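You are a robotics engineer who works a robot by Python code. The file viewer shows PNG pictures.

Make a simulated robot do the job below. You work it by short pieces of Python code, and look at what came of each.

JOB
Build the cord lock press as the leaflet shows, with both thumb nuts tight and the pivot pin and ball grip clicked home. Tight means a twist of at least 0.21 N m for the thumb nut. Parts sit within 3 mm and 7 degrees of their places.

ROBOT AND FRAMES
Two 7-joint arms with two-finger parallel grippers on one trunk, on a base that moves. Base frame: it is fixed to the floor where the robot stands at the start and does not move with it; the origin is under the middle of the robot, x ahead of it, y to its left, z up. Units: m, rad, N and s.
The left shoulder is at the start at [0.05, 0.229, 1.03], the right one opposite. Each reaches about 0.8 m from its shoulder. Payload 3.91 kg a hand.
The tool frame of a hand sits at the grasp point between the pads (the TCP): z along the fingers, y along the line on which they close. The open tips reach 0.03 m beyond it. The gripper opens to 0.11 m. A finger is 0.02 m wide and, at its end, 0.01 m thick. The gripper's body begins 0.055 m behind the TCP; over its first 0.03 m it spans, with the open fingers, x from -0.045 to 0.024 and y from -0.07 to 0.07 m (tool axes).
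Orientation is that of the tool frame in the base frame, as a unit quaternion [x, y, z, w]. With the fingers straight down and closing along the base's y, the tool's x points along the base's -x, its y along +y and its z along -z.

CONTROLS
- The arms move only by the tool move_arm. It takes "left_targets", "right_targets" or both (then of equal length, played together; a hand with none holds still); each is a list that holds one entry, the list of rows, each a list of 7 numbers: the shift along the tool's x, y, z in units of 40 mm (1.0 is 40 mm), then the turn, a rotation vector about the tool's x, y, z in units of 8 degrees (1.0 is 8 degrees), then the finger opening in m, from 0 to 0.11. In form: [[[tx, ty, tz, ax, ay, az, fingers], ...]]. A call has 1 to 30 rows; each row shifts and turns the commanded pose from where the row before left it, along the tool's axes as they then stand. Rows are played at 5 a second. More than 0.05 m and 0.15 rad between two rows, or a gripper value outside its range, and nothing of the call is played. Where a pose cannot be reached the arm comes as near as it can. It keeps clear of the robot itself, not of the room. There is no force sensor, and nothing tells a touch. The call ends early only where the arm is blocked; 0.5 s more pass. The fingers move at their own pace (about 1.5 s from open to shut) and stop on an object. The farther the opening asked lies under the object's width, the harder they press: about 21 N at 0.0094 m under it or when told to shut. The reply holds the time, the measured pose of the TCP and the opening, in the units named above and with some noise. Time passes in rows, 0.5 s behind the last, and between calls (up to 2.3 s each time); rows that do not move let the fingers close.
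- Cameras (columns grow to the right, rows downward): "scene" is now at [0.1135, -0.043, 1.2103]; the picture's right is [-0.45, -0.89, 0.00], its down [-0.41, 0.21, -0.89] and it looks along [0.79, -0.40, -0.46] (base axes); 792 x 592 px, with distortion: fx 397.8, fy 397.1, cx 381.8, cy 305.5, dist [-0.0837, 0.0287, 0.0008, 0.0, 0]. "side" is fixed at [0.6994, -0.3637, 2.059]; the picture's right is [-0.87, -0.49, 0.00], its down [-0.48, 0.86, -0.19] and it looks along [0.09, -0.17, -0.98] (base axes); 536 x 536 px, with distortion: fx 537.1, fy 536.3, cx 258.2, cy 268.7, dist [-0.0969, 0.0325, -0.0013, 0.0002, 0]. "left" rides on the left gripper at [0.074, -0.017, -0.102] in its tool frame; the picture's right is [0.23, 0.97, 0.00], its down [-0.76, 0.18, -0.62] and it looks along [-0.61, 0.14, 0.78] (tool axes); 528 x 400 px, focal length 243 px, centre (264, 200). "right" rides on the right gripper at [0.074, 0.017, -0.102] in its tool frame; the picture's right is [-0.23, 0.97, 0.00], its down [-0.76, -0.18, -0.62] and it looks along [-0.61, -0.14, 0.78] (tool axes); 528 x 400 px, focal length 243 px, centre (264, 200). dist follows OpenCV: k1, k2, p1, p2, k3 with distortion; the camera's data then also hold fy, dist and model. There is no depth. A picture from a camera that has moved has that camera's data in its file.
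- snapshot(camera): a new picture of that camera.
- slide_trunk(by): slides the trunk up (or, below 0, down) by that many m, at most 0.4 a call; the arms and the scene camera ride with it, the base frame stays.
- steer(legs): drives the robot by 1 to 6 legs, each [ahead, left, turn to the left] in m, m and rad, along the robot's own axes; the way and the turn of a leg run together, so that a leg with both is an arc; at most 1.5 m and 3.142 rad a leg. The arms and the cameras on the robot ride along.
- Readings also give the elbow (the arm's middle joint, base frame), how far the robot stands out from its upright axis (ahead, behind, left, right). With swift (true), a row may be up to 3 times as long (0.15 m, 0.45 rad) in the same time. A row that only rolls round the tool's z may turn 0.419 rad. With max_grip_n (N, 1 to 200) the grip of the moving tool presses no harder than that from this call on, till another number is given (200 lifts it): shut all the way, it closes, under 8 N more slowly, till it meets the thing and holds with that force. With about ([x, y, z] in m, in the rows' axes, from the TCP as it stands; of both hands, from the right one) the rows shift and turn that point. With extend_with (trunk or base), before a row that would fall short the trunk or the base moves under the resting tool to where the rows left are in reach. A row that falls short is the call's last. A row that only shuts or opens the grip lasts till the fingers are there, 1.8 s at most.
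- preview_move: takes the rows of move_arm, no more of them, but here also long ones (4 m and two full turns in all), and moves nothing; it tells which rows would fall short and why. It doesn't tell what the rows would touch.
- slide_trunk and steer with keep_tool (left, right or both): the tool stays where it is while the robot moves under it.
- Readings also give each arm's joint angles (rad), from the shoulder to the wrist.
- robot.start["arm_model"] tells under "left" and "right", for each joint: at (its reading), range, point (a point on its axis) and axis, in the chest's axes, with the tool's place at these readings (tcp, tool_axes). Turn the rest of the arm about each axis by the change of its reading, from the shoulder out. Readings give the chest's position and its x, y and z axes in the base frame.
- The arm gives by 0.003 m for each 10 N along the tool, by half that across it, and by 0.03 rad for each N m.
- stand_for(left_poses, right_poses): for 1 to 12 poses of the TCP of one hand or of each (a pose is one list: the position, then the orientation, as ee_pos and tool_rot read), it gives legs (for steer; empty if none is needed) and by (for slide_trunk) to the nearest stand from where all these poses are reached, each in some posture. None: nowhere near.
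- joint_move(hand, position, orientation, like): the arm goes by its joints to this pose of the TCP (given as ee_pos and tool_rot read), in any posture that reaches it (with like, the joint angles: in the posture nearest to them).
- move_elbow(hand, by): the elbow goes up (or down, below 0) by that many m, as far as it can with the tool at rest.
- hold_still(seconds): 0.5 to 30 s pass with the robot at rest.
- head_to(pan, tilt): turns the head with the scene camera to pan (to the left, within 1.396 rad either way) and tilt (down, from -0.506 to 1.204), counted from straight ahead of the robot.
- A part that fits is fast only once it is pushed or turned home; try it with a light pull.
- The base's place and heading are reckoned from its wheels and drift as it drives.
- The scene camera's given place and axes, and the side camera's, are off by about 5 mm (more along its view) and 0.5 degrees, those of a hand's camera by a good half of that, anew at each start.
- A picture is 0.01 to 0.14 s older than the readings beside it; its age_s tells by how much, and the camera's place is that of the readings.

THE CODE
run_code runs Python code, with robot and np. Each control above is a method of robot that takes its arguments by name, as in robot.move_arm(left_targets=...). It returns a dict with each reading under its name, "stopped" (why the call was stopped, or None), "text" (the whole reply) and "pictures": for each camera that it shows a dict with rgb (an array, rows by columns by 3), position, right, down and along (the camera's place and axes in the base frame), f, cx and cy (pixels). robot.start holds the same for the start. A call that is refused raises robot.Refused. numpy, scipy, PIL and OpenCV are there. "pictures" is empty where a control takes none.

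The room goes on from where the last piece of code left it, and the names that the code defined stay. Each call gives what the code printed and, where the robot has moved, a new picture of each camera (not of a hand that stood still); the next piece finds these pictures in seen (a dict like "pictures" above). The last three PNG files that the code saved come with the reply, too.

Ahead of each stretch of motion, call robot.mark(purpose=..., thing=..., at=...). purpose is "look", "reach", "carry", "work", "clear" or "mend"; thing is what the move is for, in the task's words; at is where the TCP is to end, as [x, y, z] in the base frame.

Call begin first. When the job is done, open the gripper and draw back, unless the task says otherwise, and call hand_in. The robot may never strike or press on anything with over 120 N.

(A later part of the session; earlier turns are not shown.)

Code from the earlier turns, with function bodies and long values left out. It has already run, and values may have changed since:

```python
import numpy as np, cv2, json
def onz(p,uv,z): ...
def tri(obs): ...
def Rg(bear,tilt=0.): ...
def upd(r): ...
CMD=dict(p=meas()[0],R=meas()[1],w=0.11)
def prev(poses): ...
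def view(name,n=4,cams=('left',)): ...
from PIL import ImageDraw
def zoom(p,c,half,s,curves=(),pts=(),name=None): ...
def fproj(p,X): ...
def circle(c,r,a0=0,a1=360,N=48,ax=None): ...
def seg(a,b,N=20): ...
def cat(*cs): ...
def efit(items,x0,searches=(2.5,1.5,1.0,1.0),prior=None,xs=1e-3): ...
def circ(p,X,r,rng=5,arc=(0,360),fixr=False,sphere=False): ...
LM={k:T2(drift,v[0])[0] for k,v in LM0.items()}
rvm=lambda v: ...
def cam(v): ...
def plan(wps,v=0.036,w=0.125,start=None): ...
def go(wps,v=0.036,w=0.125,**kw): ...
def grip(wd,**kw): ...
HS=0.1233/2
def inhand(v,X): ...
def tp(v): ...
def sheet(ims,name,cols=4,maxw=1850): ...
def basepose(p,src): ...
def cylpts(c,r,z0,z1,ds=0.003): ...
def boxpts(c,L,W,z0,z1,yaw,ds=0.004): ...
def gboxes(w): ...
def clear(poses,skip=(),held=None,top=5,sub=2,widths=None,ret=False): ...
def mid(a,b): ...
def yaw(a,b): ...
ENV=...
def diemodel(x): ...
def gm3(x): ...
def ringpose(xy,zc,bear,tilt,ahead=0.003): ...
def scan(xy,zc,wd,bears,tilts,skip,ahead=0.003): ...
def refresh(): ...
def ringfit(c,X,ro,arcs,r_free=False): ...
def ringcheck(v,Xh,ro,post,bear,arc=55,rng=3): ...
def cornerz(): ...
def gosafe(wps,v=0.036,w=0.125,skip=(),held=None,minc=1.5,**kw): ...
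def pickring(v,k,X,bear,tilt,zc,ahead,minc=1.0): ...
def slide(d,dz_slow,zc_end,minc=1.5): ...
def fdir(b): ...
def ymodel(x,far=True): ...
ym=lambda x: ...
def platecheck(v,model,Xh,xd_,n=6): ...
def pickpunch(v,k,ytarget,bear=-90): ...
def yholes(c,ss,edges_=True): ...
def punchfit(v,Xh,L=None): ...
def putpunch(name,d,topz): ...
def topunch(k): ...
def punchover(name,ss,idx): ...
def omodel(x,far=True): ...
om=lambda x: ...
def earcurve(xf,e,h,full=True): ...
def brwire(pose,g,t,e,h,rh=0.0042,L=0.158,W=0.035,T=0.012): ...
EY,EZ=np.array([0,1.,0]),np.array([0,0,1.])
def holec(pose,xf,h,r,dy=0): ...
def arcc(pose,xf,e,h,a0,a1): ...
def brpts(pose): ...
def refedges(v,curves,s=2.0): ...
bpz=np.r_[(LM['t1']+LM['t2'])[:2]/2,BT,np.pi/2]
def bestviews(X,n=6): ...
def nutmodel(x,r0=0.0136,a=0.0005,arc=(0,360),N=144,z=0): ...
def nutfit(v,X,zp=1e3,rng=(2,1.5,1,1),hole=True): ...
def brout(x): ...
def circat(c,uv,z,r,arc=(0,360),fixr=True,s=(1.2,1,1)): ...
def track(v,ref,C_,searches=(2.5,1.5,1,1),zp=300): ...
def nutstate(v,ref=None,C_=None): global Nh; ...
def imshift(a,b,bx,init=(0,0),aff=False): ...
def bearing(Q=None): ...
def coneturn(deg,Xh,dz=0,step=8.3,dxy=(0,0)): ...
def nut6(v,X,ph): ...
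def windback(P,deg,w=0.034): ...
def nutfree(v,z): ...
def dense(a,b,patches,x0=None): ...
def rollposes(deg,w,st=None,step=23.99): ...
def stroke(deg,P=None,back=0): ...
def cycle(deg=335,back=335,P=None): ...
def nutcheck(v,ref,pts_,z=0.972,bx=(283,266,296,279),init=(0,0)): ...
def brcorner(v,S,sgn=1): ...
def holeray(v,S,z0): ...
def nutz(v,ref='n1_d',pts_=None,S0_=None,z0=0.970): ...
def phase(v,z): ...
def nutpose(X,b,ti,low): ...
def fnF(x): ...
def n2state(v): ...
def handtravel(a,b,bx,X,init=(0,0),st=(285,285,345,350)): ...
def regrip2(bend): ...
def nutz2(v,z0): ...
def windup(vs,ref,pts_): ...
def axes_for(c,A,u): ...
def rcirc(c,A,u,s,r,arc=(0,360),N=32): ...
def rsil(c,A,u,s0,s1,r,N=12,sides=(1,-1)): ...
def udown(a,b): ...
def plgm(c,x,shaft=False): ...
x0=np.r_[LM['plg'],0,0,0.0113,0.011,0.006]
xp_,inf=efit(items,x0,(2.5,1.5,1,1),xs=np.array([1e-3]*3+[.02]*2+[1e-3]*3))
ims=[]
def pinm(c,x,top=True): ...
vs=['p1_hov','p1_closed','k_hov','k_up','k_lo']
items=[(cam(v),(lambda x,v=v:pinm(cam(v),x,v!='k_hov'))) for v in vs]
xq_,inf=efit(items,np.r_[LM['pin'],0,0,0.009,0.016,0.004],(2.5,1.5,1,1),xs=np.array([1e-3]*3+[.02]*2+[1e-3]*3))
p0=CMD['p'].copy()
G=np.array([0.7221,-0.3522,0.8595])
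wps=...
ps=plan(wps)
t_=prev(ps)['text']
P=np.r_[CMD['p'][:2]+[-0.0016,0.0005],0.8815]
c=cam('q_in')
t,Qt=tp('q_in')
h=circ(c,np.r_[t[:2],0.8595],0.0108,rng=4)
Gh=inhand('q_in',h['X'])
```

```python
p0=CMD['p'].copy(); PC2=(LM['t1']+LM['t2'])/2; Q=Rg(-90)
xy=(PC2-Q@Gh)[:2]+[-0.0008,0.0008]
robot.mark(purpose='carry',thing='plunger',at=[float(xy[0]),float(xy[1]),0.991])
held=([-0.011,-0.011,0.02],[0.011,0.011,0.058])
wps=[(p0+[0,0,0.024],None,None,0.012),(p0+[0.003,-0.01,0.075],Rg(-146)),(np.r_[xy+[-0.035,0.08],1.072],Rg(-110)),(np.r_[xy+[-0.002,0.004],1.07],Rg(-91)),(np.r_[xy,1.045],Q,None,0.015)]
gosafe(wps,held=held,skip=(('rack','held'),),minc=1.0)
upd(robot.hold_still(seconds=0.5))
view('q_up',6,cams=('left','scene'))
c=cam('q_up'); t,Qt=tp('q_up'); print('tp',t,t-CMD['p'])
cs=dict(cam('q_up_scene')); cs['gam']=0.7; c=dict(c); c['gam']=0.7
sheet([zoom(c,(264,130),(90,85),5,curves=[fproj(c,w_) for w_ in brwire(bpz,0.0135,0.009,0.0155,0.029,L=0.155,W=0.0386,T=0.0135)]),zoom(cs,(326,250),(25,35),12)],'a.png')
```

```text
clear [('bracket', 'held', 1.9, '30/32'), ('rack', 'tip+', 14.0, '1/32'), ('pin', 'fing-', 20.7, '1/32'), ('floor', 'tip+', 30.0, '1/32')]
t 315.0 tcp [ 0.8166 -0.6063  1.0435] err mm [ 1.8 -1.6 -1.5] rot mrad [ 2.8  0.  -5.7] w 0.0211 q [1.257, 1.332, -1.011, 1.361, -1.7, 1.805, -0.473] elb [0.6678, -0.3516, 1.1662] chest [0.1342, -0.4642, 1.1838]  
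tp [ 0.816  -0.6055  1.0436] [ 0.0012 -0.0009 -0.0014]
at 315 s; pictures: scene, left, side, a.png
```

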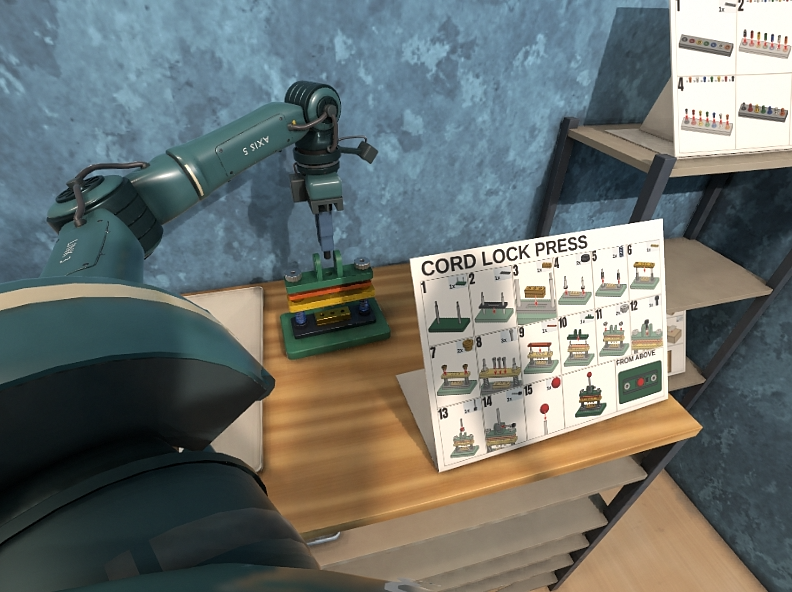

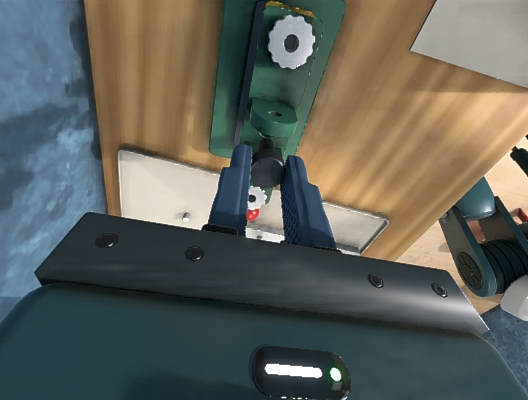

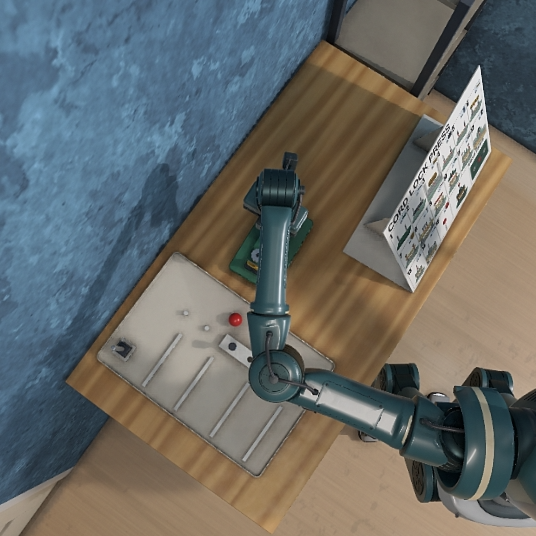

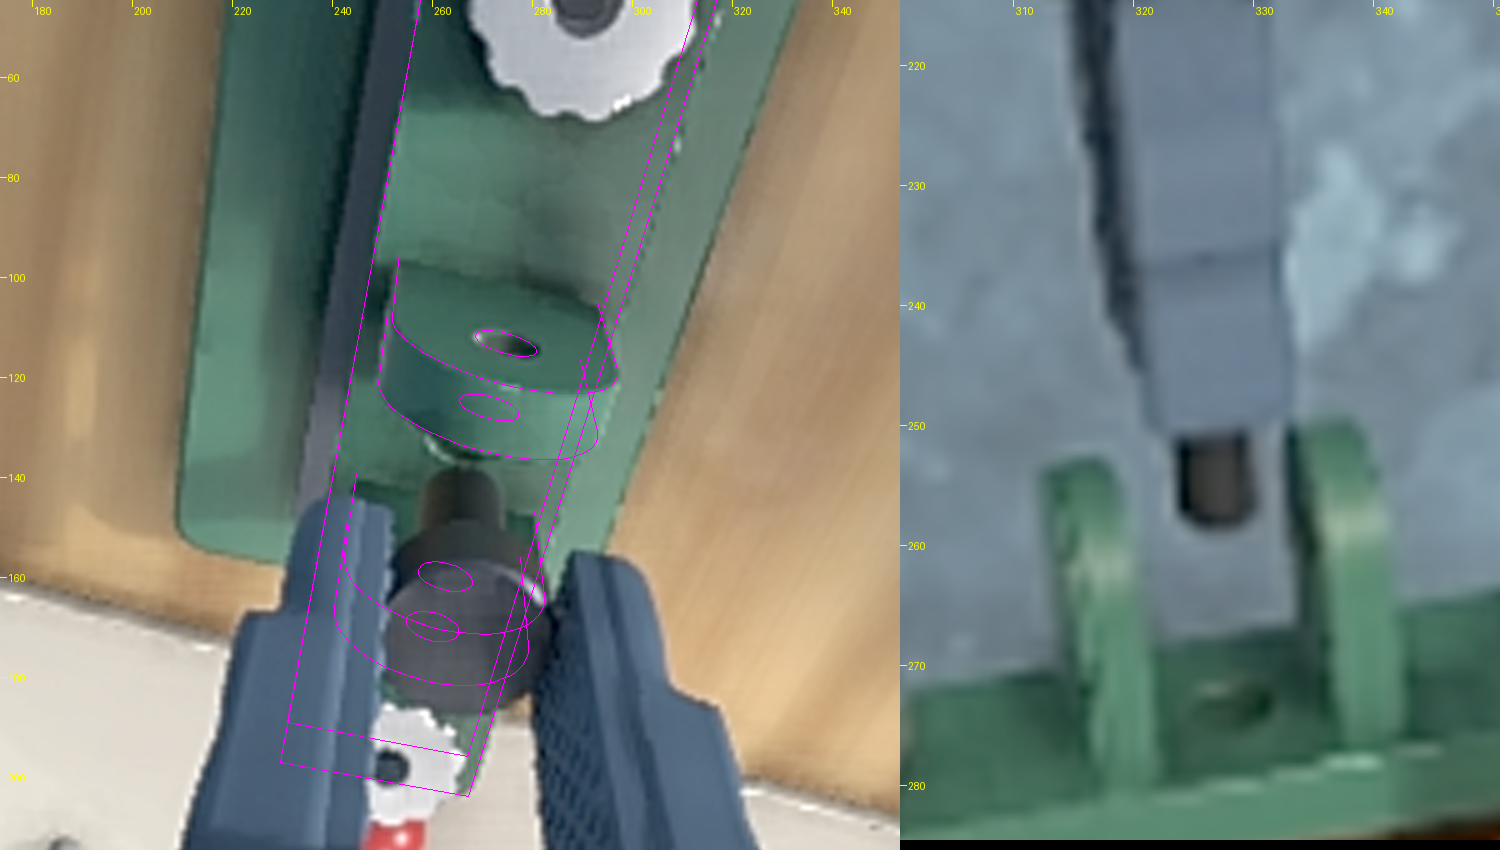

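```python
c=cam('q_up'); t,Qt=tp('q_up')
a2,i2=nutfit('q_up',np.r_[LM['t2'][:2],0.9704],zp=3e4); a1=circ(c,np.r_[LM['t1'][:2],0.9704],0.0045,rng=3,fixr=True)
print('nut2',a2[:3],'nut1',a1['X'],'spacing',np.linalg.norm(a2[:2]-a1['X'][:2]))
def plgh(c,x):
    A=x[:3]; u=udown(x[3],x[4])
    return cat(rcirc(c,A,u,0.0004,0.0108,(125,235)),rcirc(c,A,u,0.0099,0.0108,(-60,60)),rsil(c,A,u,0.024,0.033,x[5],6),rcirc(c,A,u,x[6],x[5],(-70,70),16))
xg,ig=efit([(c,lambda x:plgh(c,x))],np.r_[t+Qt@Gh,0,0,0.006,0.036],(2,1.5,1,1),prior=lambda x:[(x[2]-(t+Qt@Gh)[2])*1e4,(x[6]-0.0362)*1e3],xs=np.array([1e-3]*3+[.02]*2+[1e-3]*2)); print(xg,ig['med'])
tip=xg[:3]+udown(*xg[3:5])*0.037; Hc=np.r_[(a2[0]+a1['X'][0])/2,a2[1]+HS,0.9545]; print('tip',tip,'hole',Hc,'corr',(Hc-tip)*1e3)
cs=cam('q_up_scene')
hs=circ(cs,np.r_[PC2[:2],0.9545],0.0067,rng=3,fixr=True)
A=np.r_[0.8152,-0.6052,tip[2]]
xs_,is_=efit([(cs,lambda x:cat(rsil(cs,np.r_[A[0],x[0],x[1]],np.array([0,0,1.]),0.003,0.011,x[2],8),rcirc(cs,np.r_[A[0],x[0],x[1]],np.array([0,0,1.]),0.001,x[2],(-60,60),10)))],[A[1],A[2],0.006],(2,1,1)); print('scene plunger',xs_,is_['med'])
def earsil(x): return np.array([[0.8152-0.0155,x[0]+s_,z] for s_ in(0.0135,0.0225,-0.0135,-0.0225) for z in np.linspace(0.962,0.980,10)]),np.tile([0,0,1.],(40,1))
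xe,ie=efit([(cs,earsil)],[-0.6052],(2,1,1)); print('scene ears centre',xe,ie['med'],'hole',hs['X'])
c2=dict(c); c2['gam']=0.7; cs2=dict(cs); cs2['gam']=0.7
sheet([zoom(c2,(275,115),(45,100),4.5,[i2['curve'],a1['curve'],fproj(c,circle(Hc,0.00675,0,367,40)[0])],pts=fproj(c,plgh(c,xg)[0])),zoom(cs2,(326,262),(20,20),22,[hs['curve']],pts=np.vstack([is_['pts'][0],ie['pts'][0]]))],'a.png')
```

```text
nut2 [ 0.8147 -0.6668  0.9704] nut1 [ 0.8152 -0.5433  0.9704] spacing 0.12353539372642088
[ 0.8155 -0.6049  1.0232 -0.0005  0.0022  0.0059  0.0364] 0.2944143652971335
tip [ 0.8155 -0.6048  0.9862] hole [ 0.815  -0.6052  0.9545] corr [ -0.5379  -0.3949 -31.6894]
scene plunger [-0.6053  0.9889  0.0057] 0.03928167179756494
scene ears centre [-0.6047] 0.11795484789131358 hole [ 0.806  -0.6111  0.9545]
at 315 s; pictures: a.png
```

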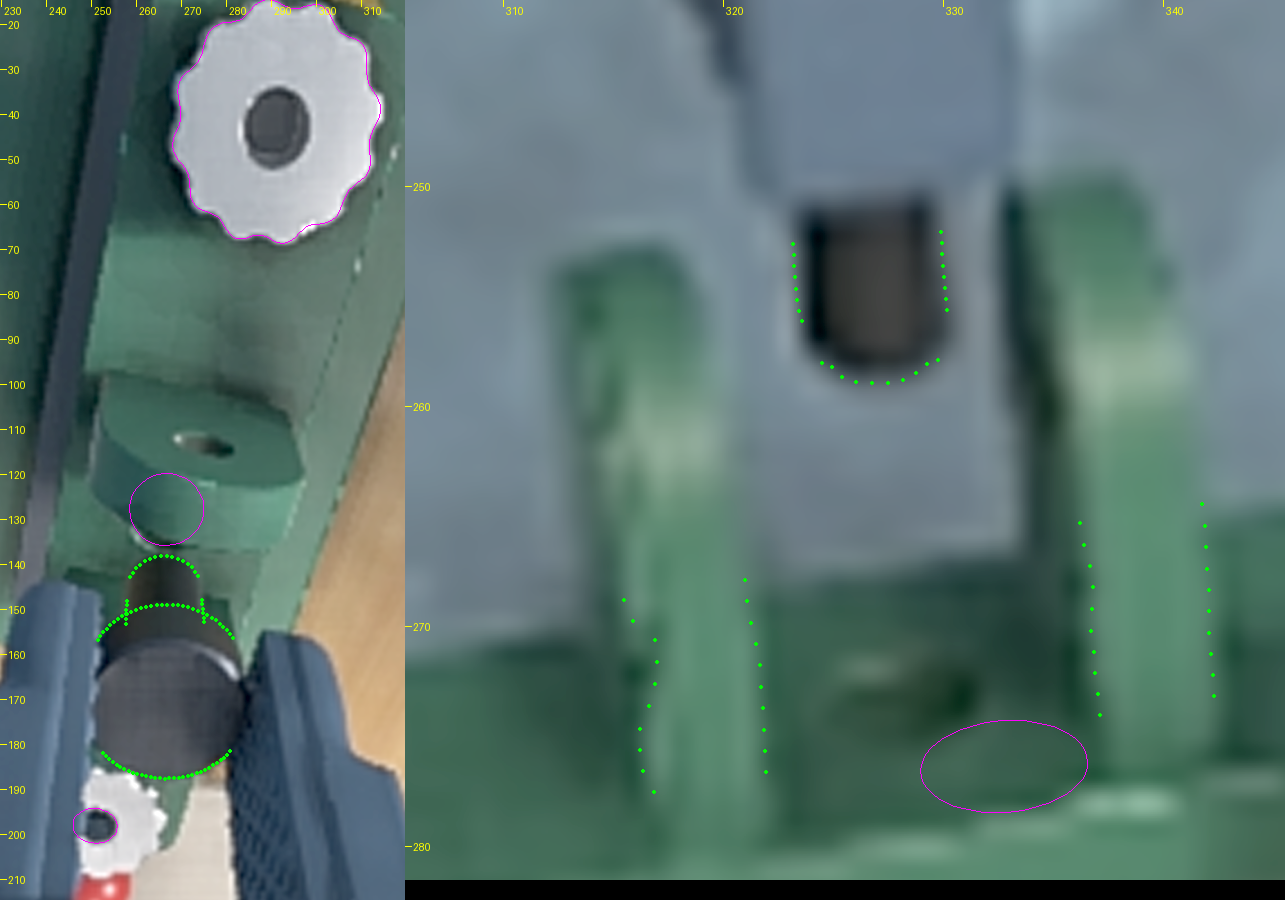

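```python
xy=CMD['p'][:2]+[-0.0005,0.0]
gosafe([(np.r_[xy,1.0165],None,None,0.012)],minc=1.0)
view('q_lo',6,cams=('left','scene'))
c=cam('q_lo'); t,Qt=tp('q_lo'); a2,i2=nutfit('q_lo',np.r_[LM['t2'][:2],0.9704],zp=3e4)
tiph=inhand('q_up',tip); tip2=t+Qt@tiph; corr=np.array([a2[0]+0.0003,a2[1]+HS])-tip2[:2]; print('err',(t-CMD['p'])*1e3,'nut2',a2[:3],'tip',tip2,'corr',corr*1e3)
corr[1]+=0.0004
if np.abs(corr).max()<0.002:
    xy=xy+corr*0.8
    go([(np.r_[xy,1.0145],None,None,0.004),(np.r_[xy,1.007],None,None,0.004)])
    view('q_e',4); t,Qt=tp('q_e'); sh,_=imshift('q_lo','q_e',(256,152,276,184)); print('err',(t-CMD['p'])*1e3,'in hand px',sh)
    if (t-CMD['p'])[2]<0.0005 and np.abs(sh).max()<0.8:
        go([(np.r_[xy,0.991],None,None,0.006)])
        view('q_s',6,cams=('left','scene')); t,Qt=tp('q_s'); print('tp',t,(t-CMD['p'])*1e3,imshift('q_lo','q_s',(256,160,276,184)))
```

```text
clear [('bracket', 'tip-', 3.1, '6/8'), ('nut1', 'tip-', 40.9, '8/8'), ('nut2', 'tip-', 42.0, '8/8'), ('post2', 'tip-', 53.8, '8/8')]
t 316.6 tcp [ 0.816  -0.6059  1.0121] err mm [ 1.7 -1.2 -4.4] rot mrad [ 2.8  0.  -5.7] w 0.0211 q [1.19, 1.347, -1.031, 1.379, -1.686, 1.721, -0.466] elb [0.6646, -0.3505, 1.1606] chest [0.1343, -0.4643, 1.1838]  
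err [ 1.2501 -0.944  -2.4414] nut2 [ 0.8151 -0.667   0.9704] tip [ 0.8151 -0.6048  0.9567] corr [ 0.2566 -0.4645]
t 317.6 tcp [ 0.815  -0.6059  1.0048] err mm [ 0.5 -1.2 -2.2] rot mrad [ 7.1  1.4 -5.7] w 0.0211 q [1.175, 1.344, -1.038, 1.374, -1.686, 1.703, -0.468] elb [0.6663, -0.3495, 1.1602] chest [0.134, -0.464, 1.1838]  
err [ 0.5327 -0.7183 -1.3245] in hand px [-0.4465 -0.8241]
at 318 s; pictures: scene, left, side
```

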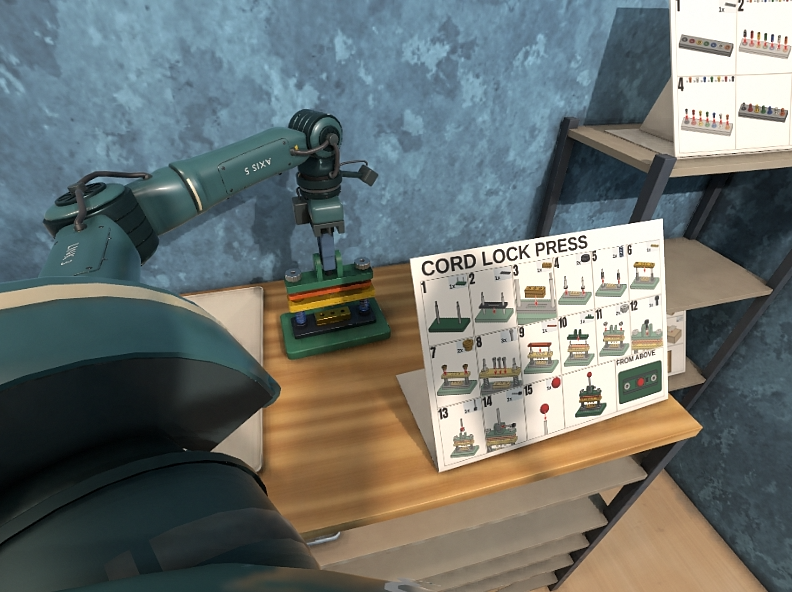

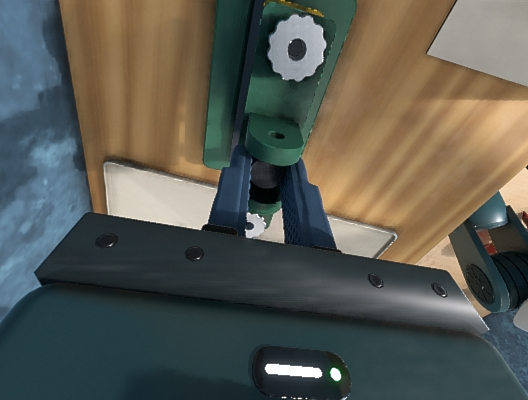

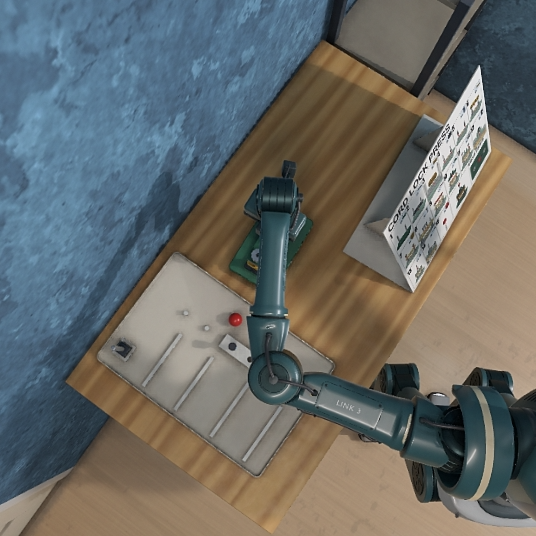

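```python
view('q_e',6,cams=('left','scene'))
ims=[]
for v in('q_lo','q_e'):
    c=dict(cam(v)); c['gam']=0.5; ims.append(zoom(c,(266,172),25,16)); cs=dict(cam(v+'_scene')); cs['gam']=0.6; ims.append(zoom(cs,(328,266),18,22))
sheet(ims,'a.png',cols=2)
handtravel('q_lo','q_e',(295,185,345,222),np.array([0.815,-0.605,1.09]),(0,4),st=(285,295,385,350))
```

```text
q_lo q_e shift [0.2698 5.2498] 2.0 static [ 0.0192 -0.0031] dy,dz mm (dx=0) [ 0.3643 -8.8244]
at 318 s; pictures: a.png
```

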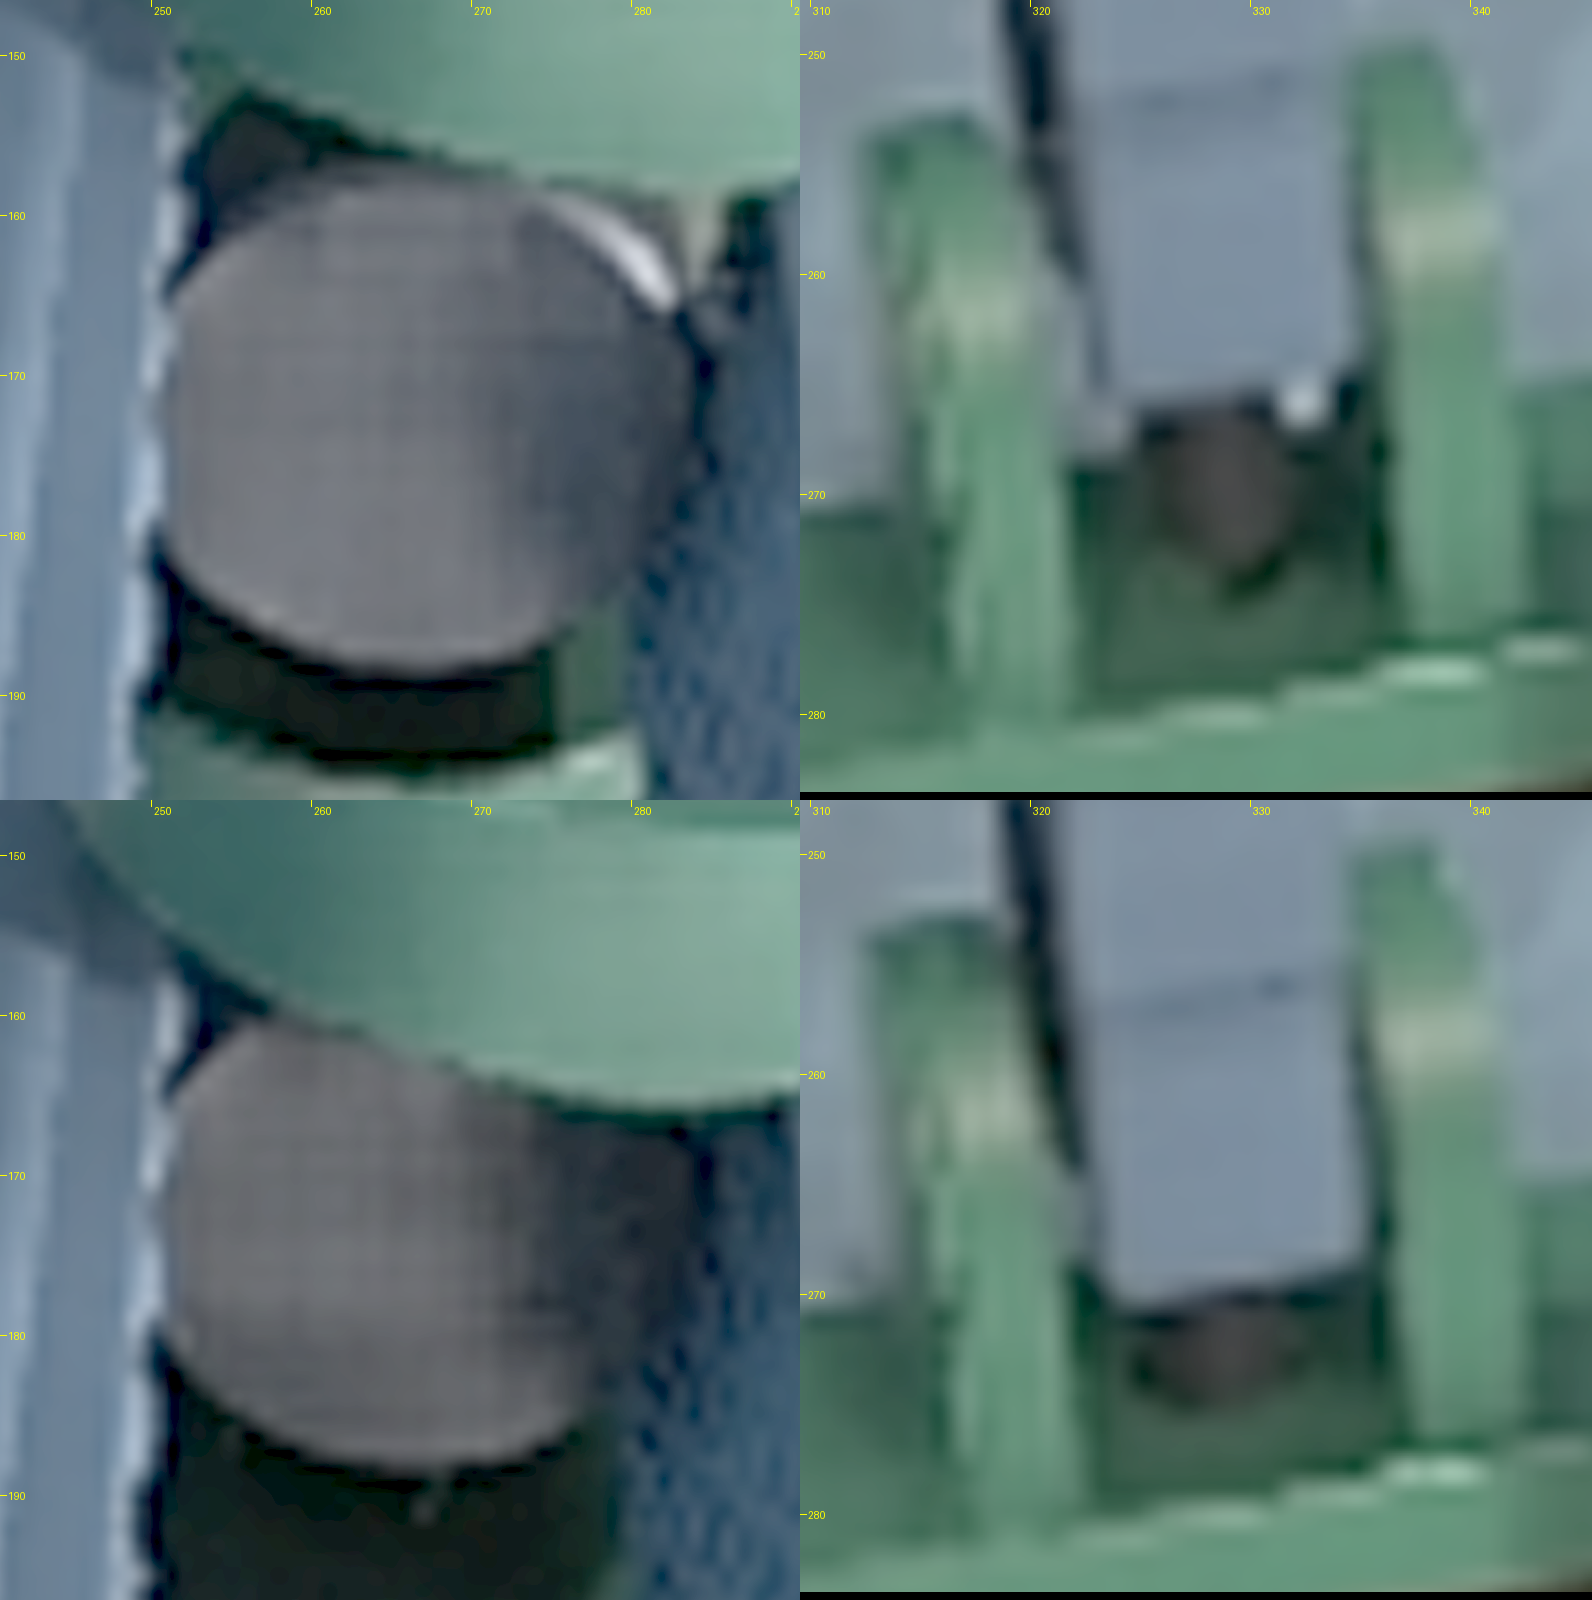

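```python
go([(np.r_[xy,0.9912],None,None,0.006)])
view('q_s',6,cams=('left','scene')); t,Qt=tp('q_s'); print('tp',t,(t-CMD['p'])*1e3)
robot.mark(purpose='clear',thing='plunger',at=[float(xy[0]),float(xy[1]),1.04])
grip(0.034); view('q_r',6)
print('drop px',imshift('q_s','q_r',(258,182,274,192)))
ENV['plg']=cylpts(np.r_[PC2[:2],0.969],0.011,0.9545,0.969)
ims=[]
for v in('q_s','q_r'):
    c=dict(cam(v)); c['gam']=0.5; ims.append(zoom(c,(266,172),30,14))
sheet(ims,'a.png')
bv=bestviews(np.array([0.98,-0.2233,0.845]),40); ims=[]
for s_,v,uv in bv[:9]:
    c=dict(cam(v)); c['gam']=0.5; hw_=int(0.035*s_); im=zoom(c,uv,hw_,300/hw_); ImageDraw.Draw(im).text((20,580),v); ims.append(im)
sheet(ims,'b.png',cols=3)
```

```text
t 318.9 tcp [ 0.8152 -0.605   0.9897] err mm [ 0.7 -0.3 -1.5] rot mrad [ 7.1 -1.4 -7.1] w 0.0211 q [1.14, 1.349, -1.049, 1.381, -1.682, 1.655, -0.464] elb [0.6667, -0.3461, 1.1578] chest [0.1342, -0.464, 1.1838]  
tp [ 0.8153 -0.605   0.9902] [ 0.8055 -0.2784 -0.9814]
t 319.4 tcp [ 0.8166 -0.6064  0.9895] err mm [ 2.1 -1.7 -1.7] rot mrad [ 7.1 -1.4 -7.1] w 0.0337 q [1.141, 1.346, -1.049, 1.375, -1.684, 1.656, -0.468] elb [0.6665, -0.3484, 1.1562] chest [0.1342, -0.4643, 1.1838]  
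drop px (array([ 0.6204, -3.3608]), np.float64(2.777644535502132))
[(1635, 's1_closed'), (1272, 'b1_closed'), (1212, 's1_hov'), (1072, 'b1_hov'), (1011, 'n2_in'), (932, 'n2_hov'), (428, 'D0'), (419, 'w2_scene'), (418, 'w1_scene'), (418, 'n2_up_scene'), (418, 'g_low_scene'), (418, 'g_hov_scene'), (418, 'g_mid_scene'), (418, 'n2_g_scene'), (418, 'n2_i_scene'), (418, 'b1_hov_scene')]
at 319 s; pictures: scene, left, side, a.png, b.png
```

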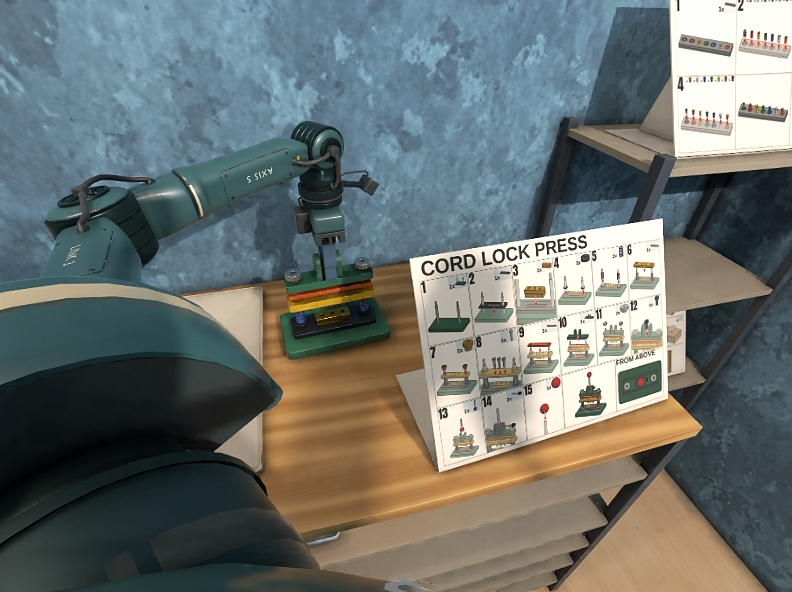

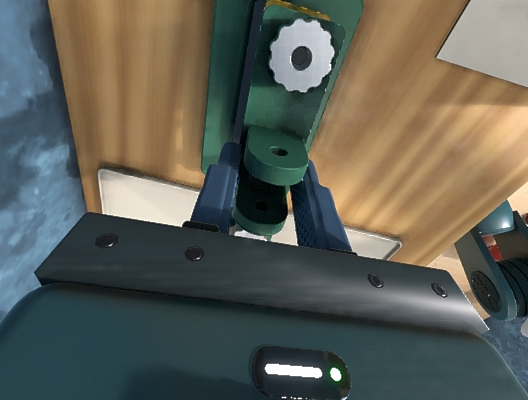

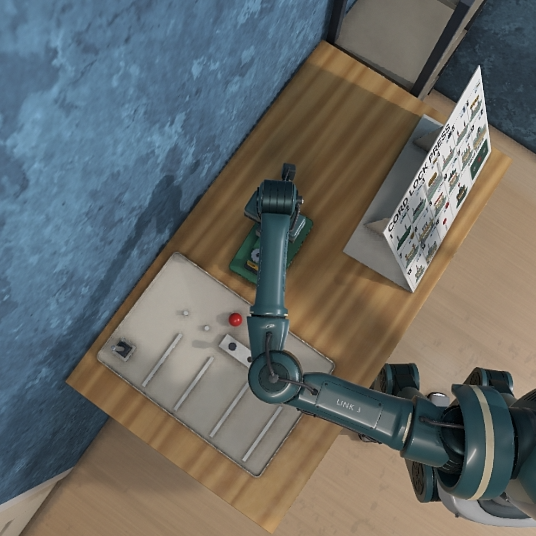

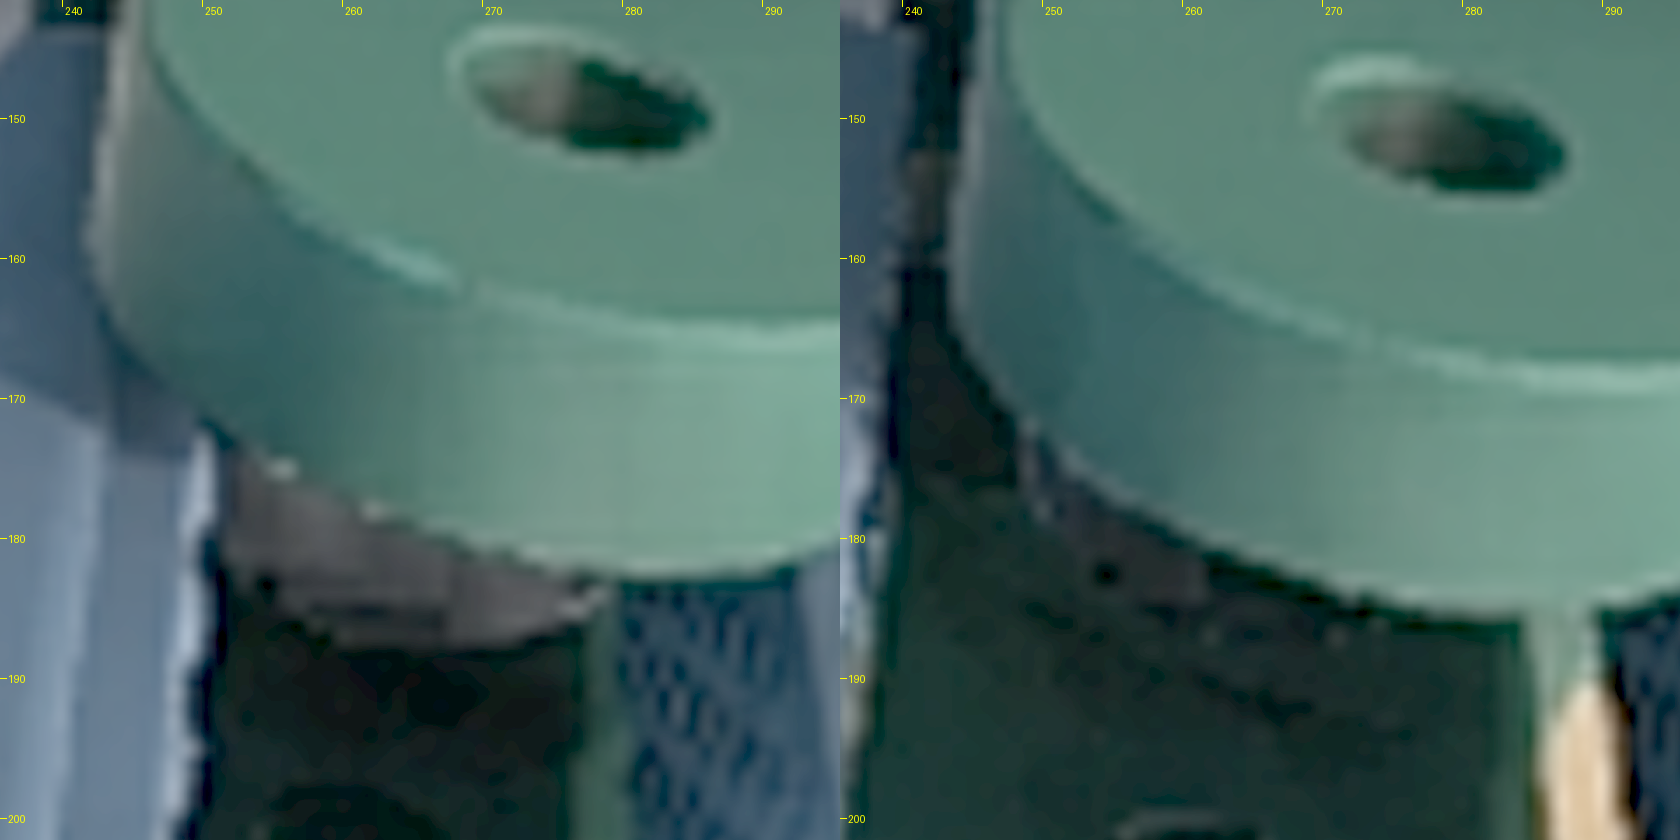

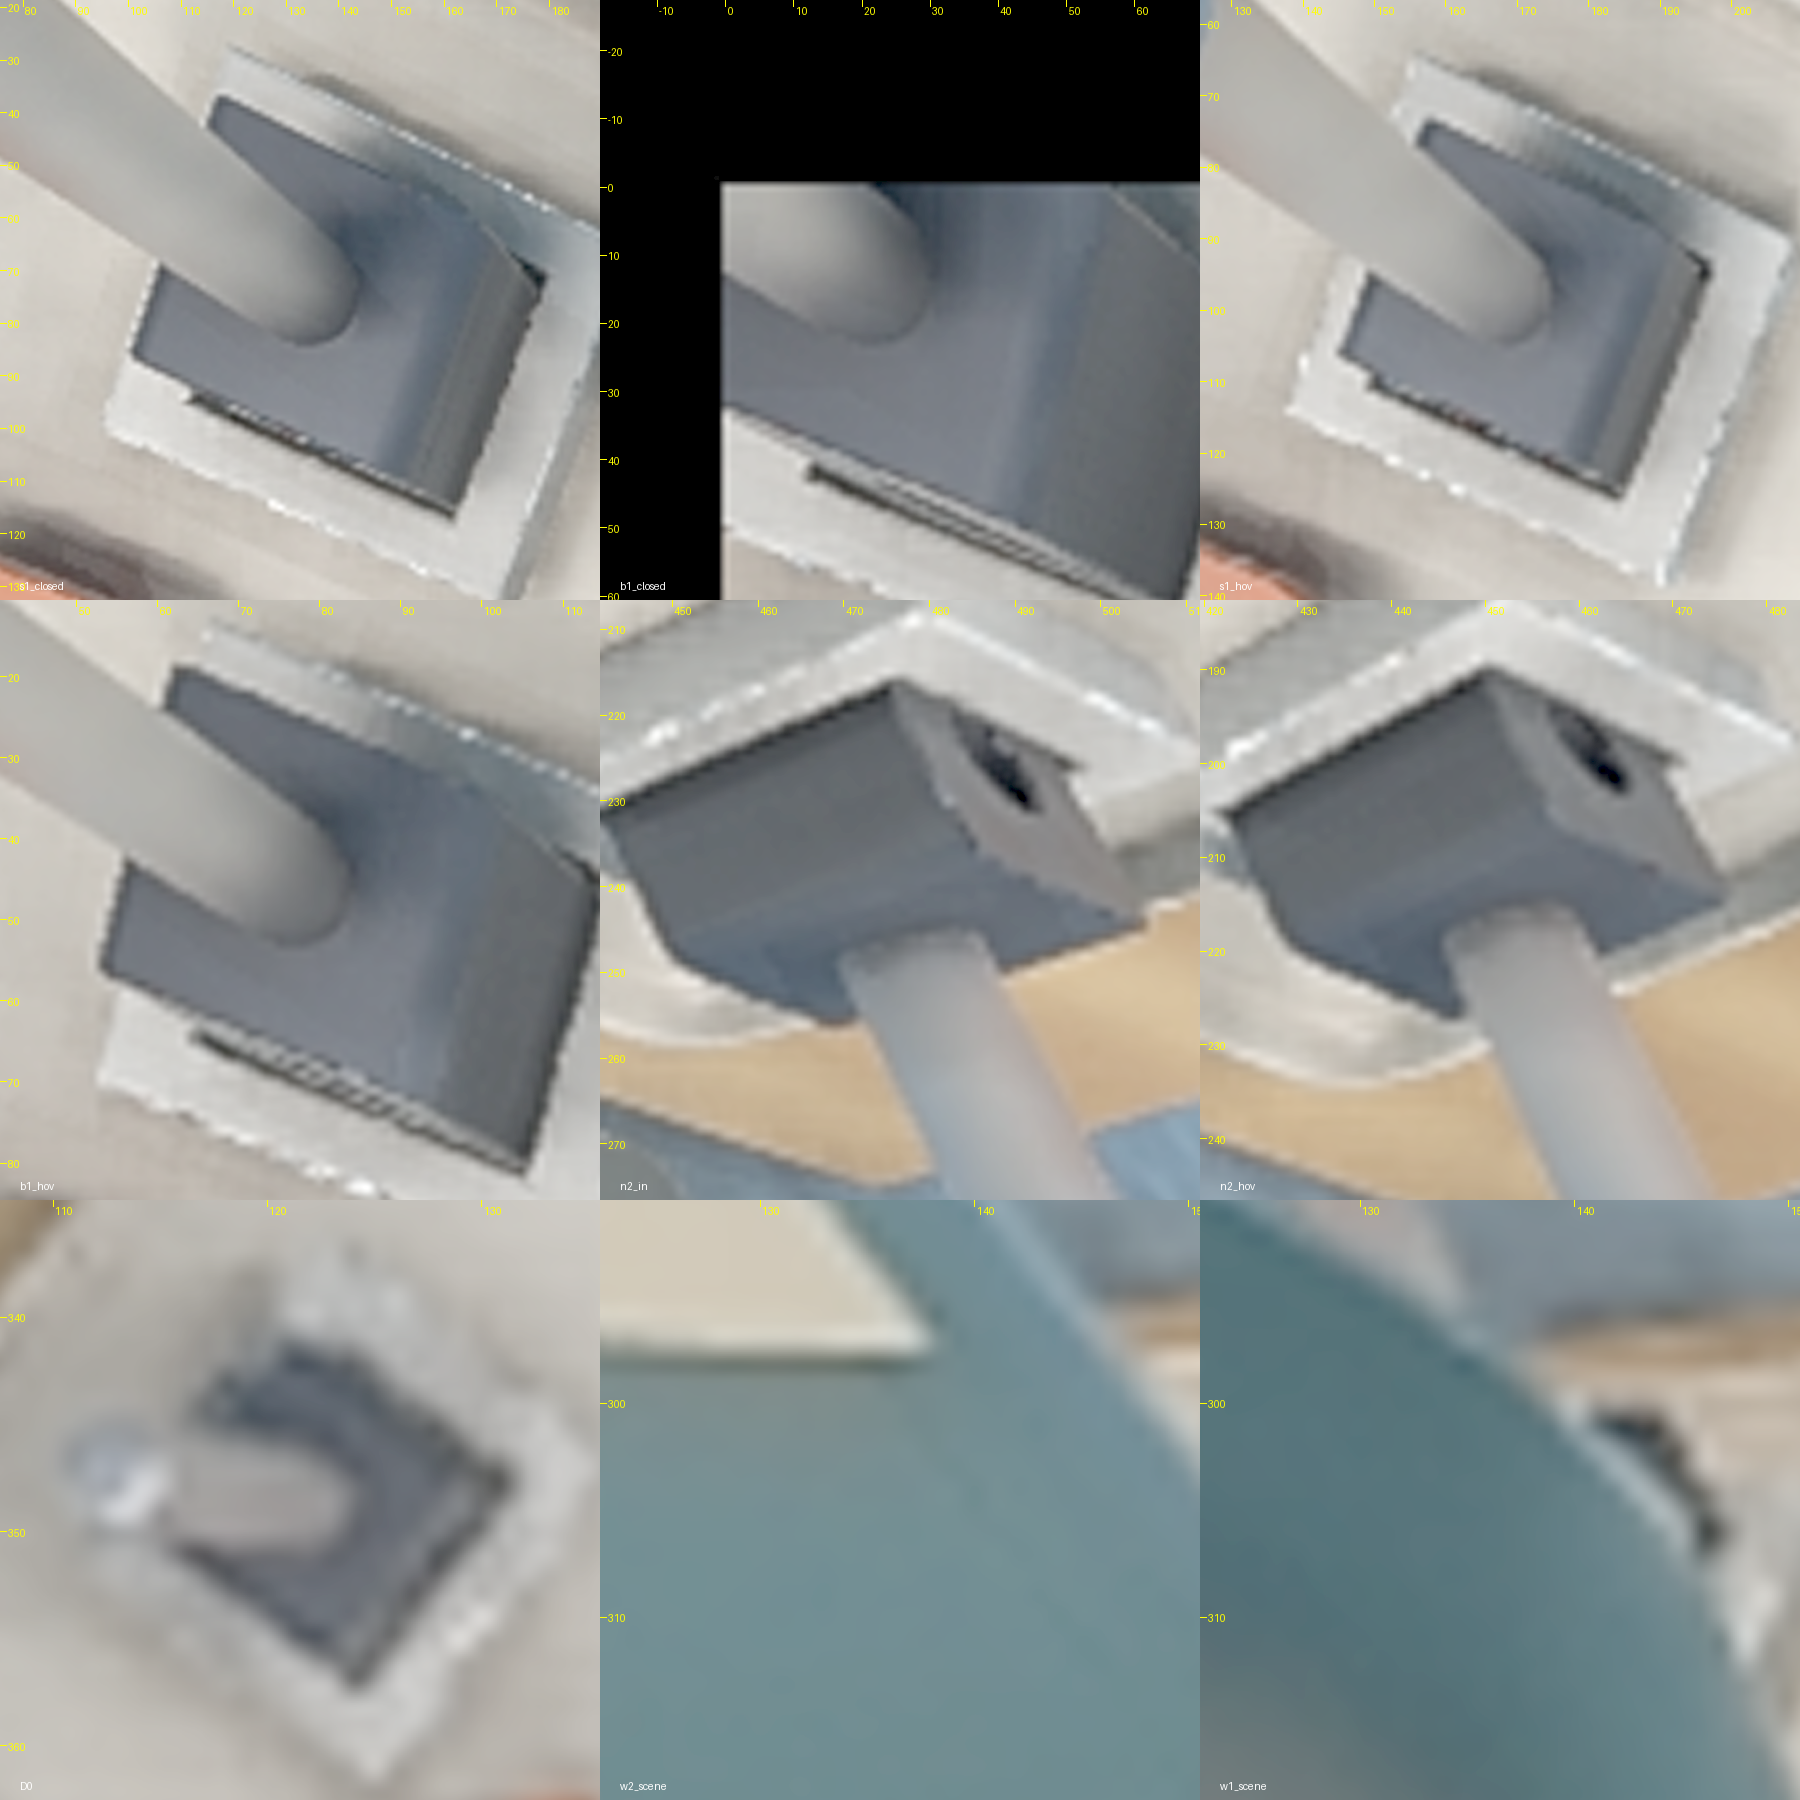

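```python
def prof(b,top,bot,rc,N=6):
    P_=[]
    for cy,cz,a0 in((b-rc,top-rc,0),(-b+rc,top-rc,90),(-b+rc,bot+rc,180),(b-rc,bot+rc,270)):
        a=np.radians(a0+np.linspace(0,90,N)); P_+=list(np.c_[cy+rc*np.cos(a),cz+rc*np.sin(a)])
    return np.array(P_+[P_[0]])
def levwire(x):
    # x: centre of cross hole (3), yaw, a, b, top, rc
    Q=rvm([0,0,x[3]]); a,b,top,rc=x[4:8]; Pf_=prof(b,top,-top,rc); out=[]
    for s in(1,-1):
        out.append(np.c_[np.full(len(Pf_),s*a),Pf_]); out.append(circle([s*a,0,0],0.0043,0,367,30,ax=(EY,EZ))[0])
    out.append(circle([0,0,top],0.005,0,367,30)[0])
    return [o_@Q.T+x[:3] for o_ in out]
for v,uv in(('s1_closed',[(101,85.5),(117,36.5)]),('s1_hov',[(145,106),(157,73)]),('b1_hov',[(53,56),(62.5,18.5)]),('n2_in',[(505,244.5),(468,256)]),('n2_hov',[(475.5,214.5),(446.5,227)])):
    print(v,[np.round(onz(cam(v),np.array(q,float),0.849),4) for q in uv])
A_=tri([(cam('s1_closed'),np.array([101,85.5])),(cam('b1_hov'),np.array([53,56.])),(cam('n2_in'),np.array([505,244.5])),(cam('n2_hov'),np.array([475.5,214.5]))]) if False else None
```

```text
s1_closed [array([ 0.9702, -0.2124,  0.849 ]), array([ 0.9935, -0.2142,  0.849 ])]
s1_hov [array([ 0.9695, -0.2113,  0.849 ]), array([ 0.9931, -0.2131,  0.849 ])]
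b1_hov [array([ 0.9693, -0.2121,  0.849 ]), array([ 0.9929, -0.2143,  0.849 ])]
n2_in [array([ 0.9699, -0.2131,  0.849 ]), array([ 0.9937, -0.2161,  0.849 ])]
n2_hov [array([ 0.9682, -0.2145,  0.849 ]), array([ 0.9915, -0.217 ,  0.849 ])]
at 319 s; pictures: none, as the robot has not moved
```

```python
LV=['s1_closed','s1_hov','b1_hov','n2_in','n2_hov']
def levedges(v,x,off):
    c=cam(v); Q=rvm([0,0,x[3]]); a,b,top,rc,hz=x[4:9]; O=np.r_[x[:2],x[2]]+off   # x[2]: top z
    cl=(c['position']-O)@Q; L=[]
    # far silhouette along the hole axis, over the +y rounded corner
    cc=np.array([b-rc,-rc]); d=cl[1:]-cc; D=np.linalg.norm(d); th=np.arctan2(d[1],d[0])-np.arccos(rc/D); q=cc+rc*np.array([np.cos(th),np.sin(th)])
    if v.startswith('n2'): L+=[seg([-a+0.001,*q],[-a+0.008,*q],8)]
    else: L+=[seg([-a+0.001,*q],[-a+0.007,*q],8),seg([a-0.004,*q],[a-0.001,*q],5)]
    for s in(1,-1):
        L.append(seg([s*a,-b+rc,0],[s*a,b-rc,0],12))
    if v.startswith('n2'):
        L+=[seg([s*a,-b,-rc],[s*a,-b,-0.013],8) for s in(1,-1)]+[circle([-a,0,-hz],x[9],-20,200,24,ax=(EY,EZ)),seg([-a,b,-rc-0.001],[-a,b,-0.012],6)]
    L.append(seg([-a+0.002,-b,-0.0165],[a-0.002,-b,-0.0165],12))
    X,T=cat(*L); X=X@Q.T+O; T=T@Q.T
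    u=np.array([0,0,1.]); S=rsil(c,O,u,0.012,0.04,x[10],10); return cat((X,T),S)
x0=np.r_[0.9802,-0.2243,0.8495,np.radians(-5),0.0118,0.0125,0,0.004,0.012,0.0043,0.005,np.zeros(15)]
items=[(cam(v),(lambda x,i=i,v=v:levedges(v,x,x[11+3*i:14+3*i]))) for i,v in enumerate(LV)]
xl,inf=efit(items,x0,(3,2.5,2,1.5,1,1),prior=lambda x:np.r_[x[11:]*600,x[6]*1e3,(x[7]-0.004)*200],xs=np.r_[[1e-3]*3,.02,[1e-3]*22]); print(xl[:11],np.degrees(xl[3]),inf['med']); print(np.round(xl[11:]*1e3,1))
ims=[]
for i,v in enumerate(LV):
    c=dict(cam(v)); c['gam']=0.5; X=np.r_[xl[:2],0.846]; s_=243/np.linalg.norm(c['position']-X); hw_=int(0.035*s_)
    ims.append(zoom(c,fproj(c,X)[0],hw_,300/hw_,pts=fproj(c,levedges(v,xl,xl[11+3*i:14+3*i])[0])))
sheet(ims,'a.png',cols=3)
```

```text
[ 0.9806 -0.2241  0.8484 -0.0874  0.0122  0.0134  0.      0.0032  0.013   0.0048  0.0049] -5.008307990919962 0.15365904971746203
[-0.1 -0.9  0.3 -0.5 -0.4  0.5 -0.4 -0.2  0.1  1.9  2.7 -0.5  0.5  1.8 -1.2]
at 319 s; pictures: a.png
```

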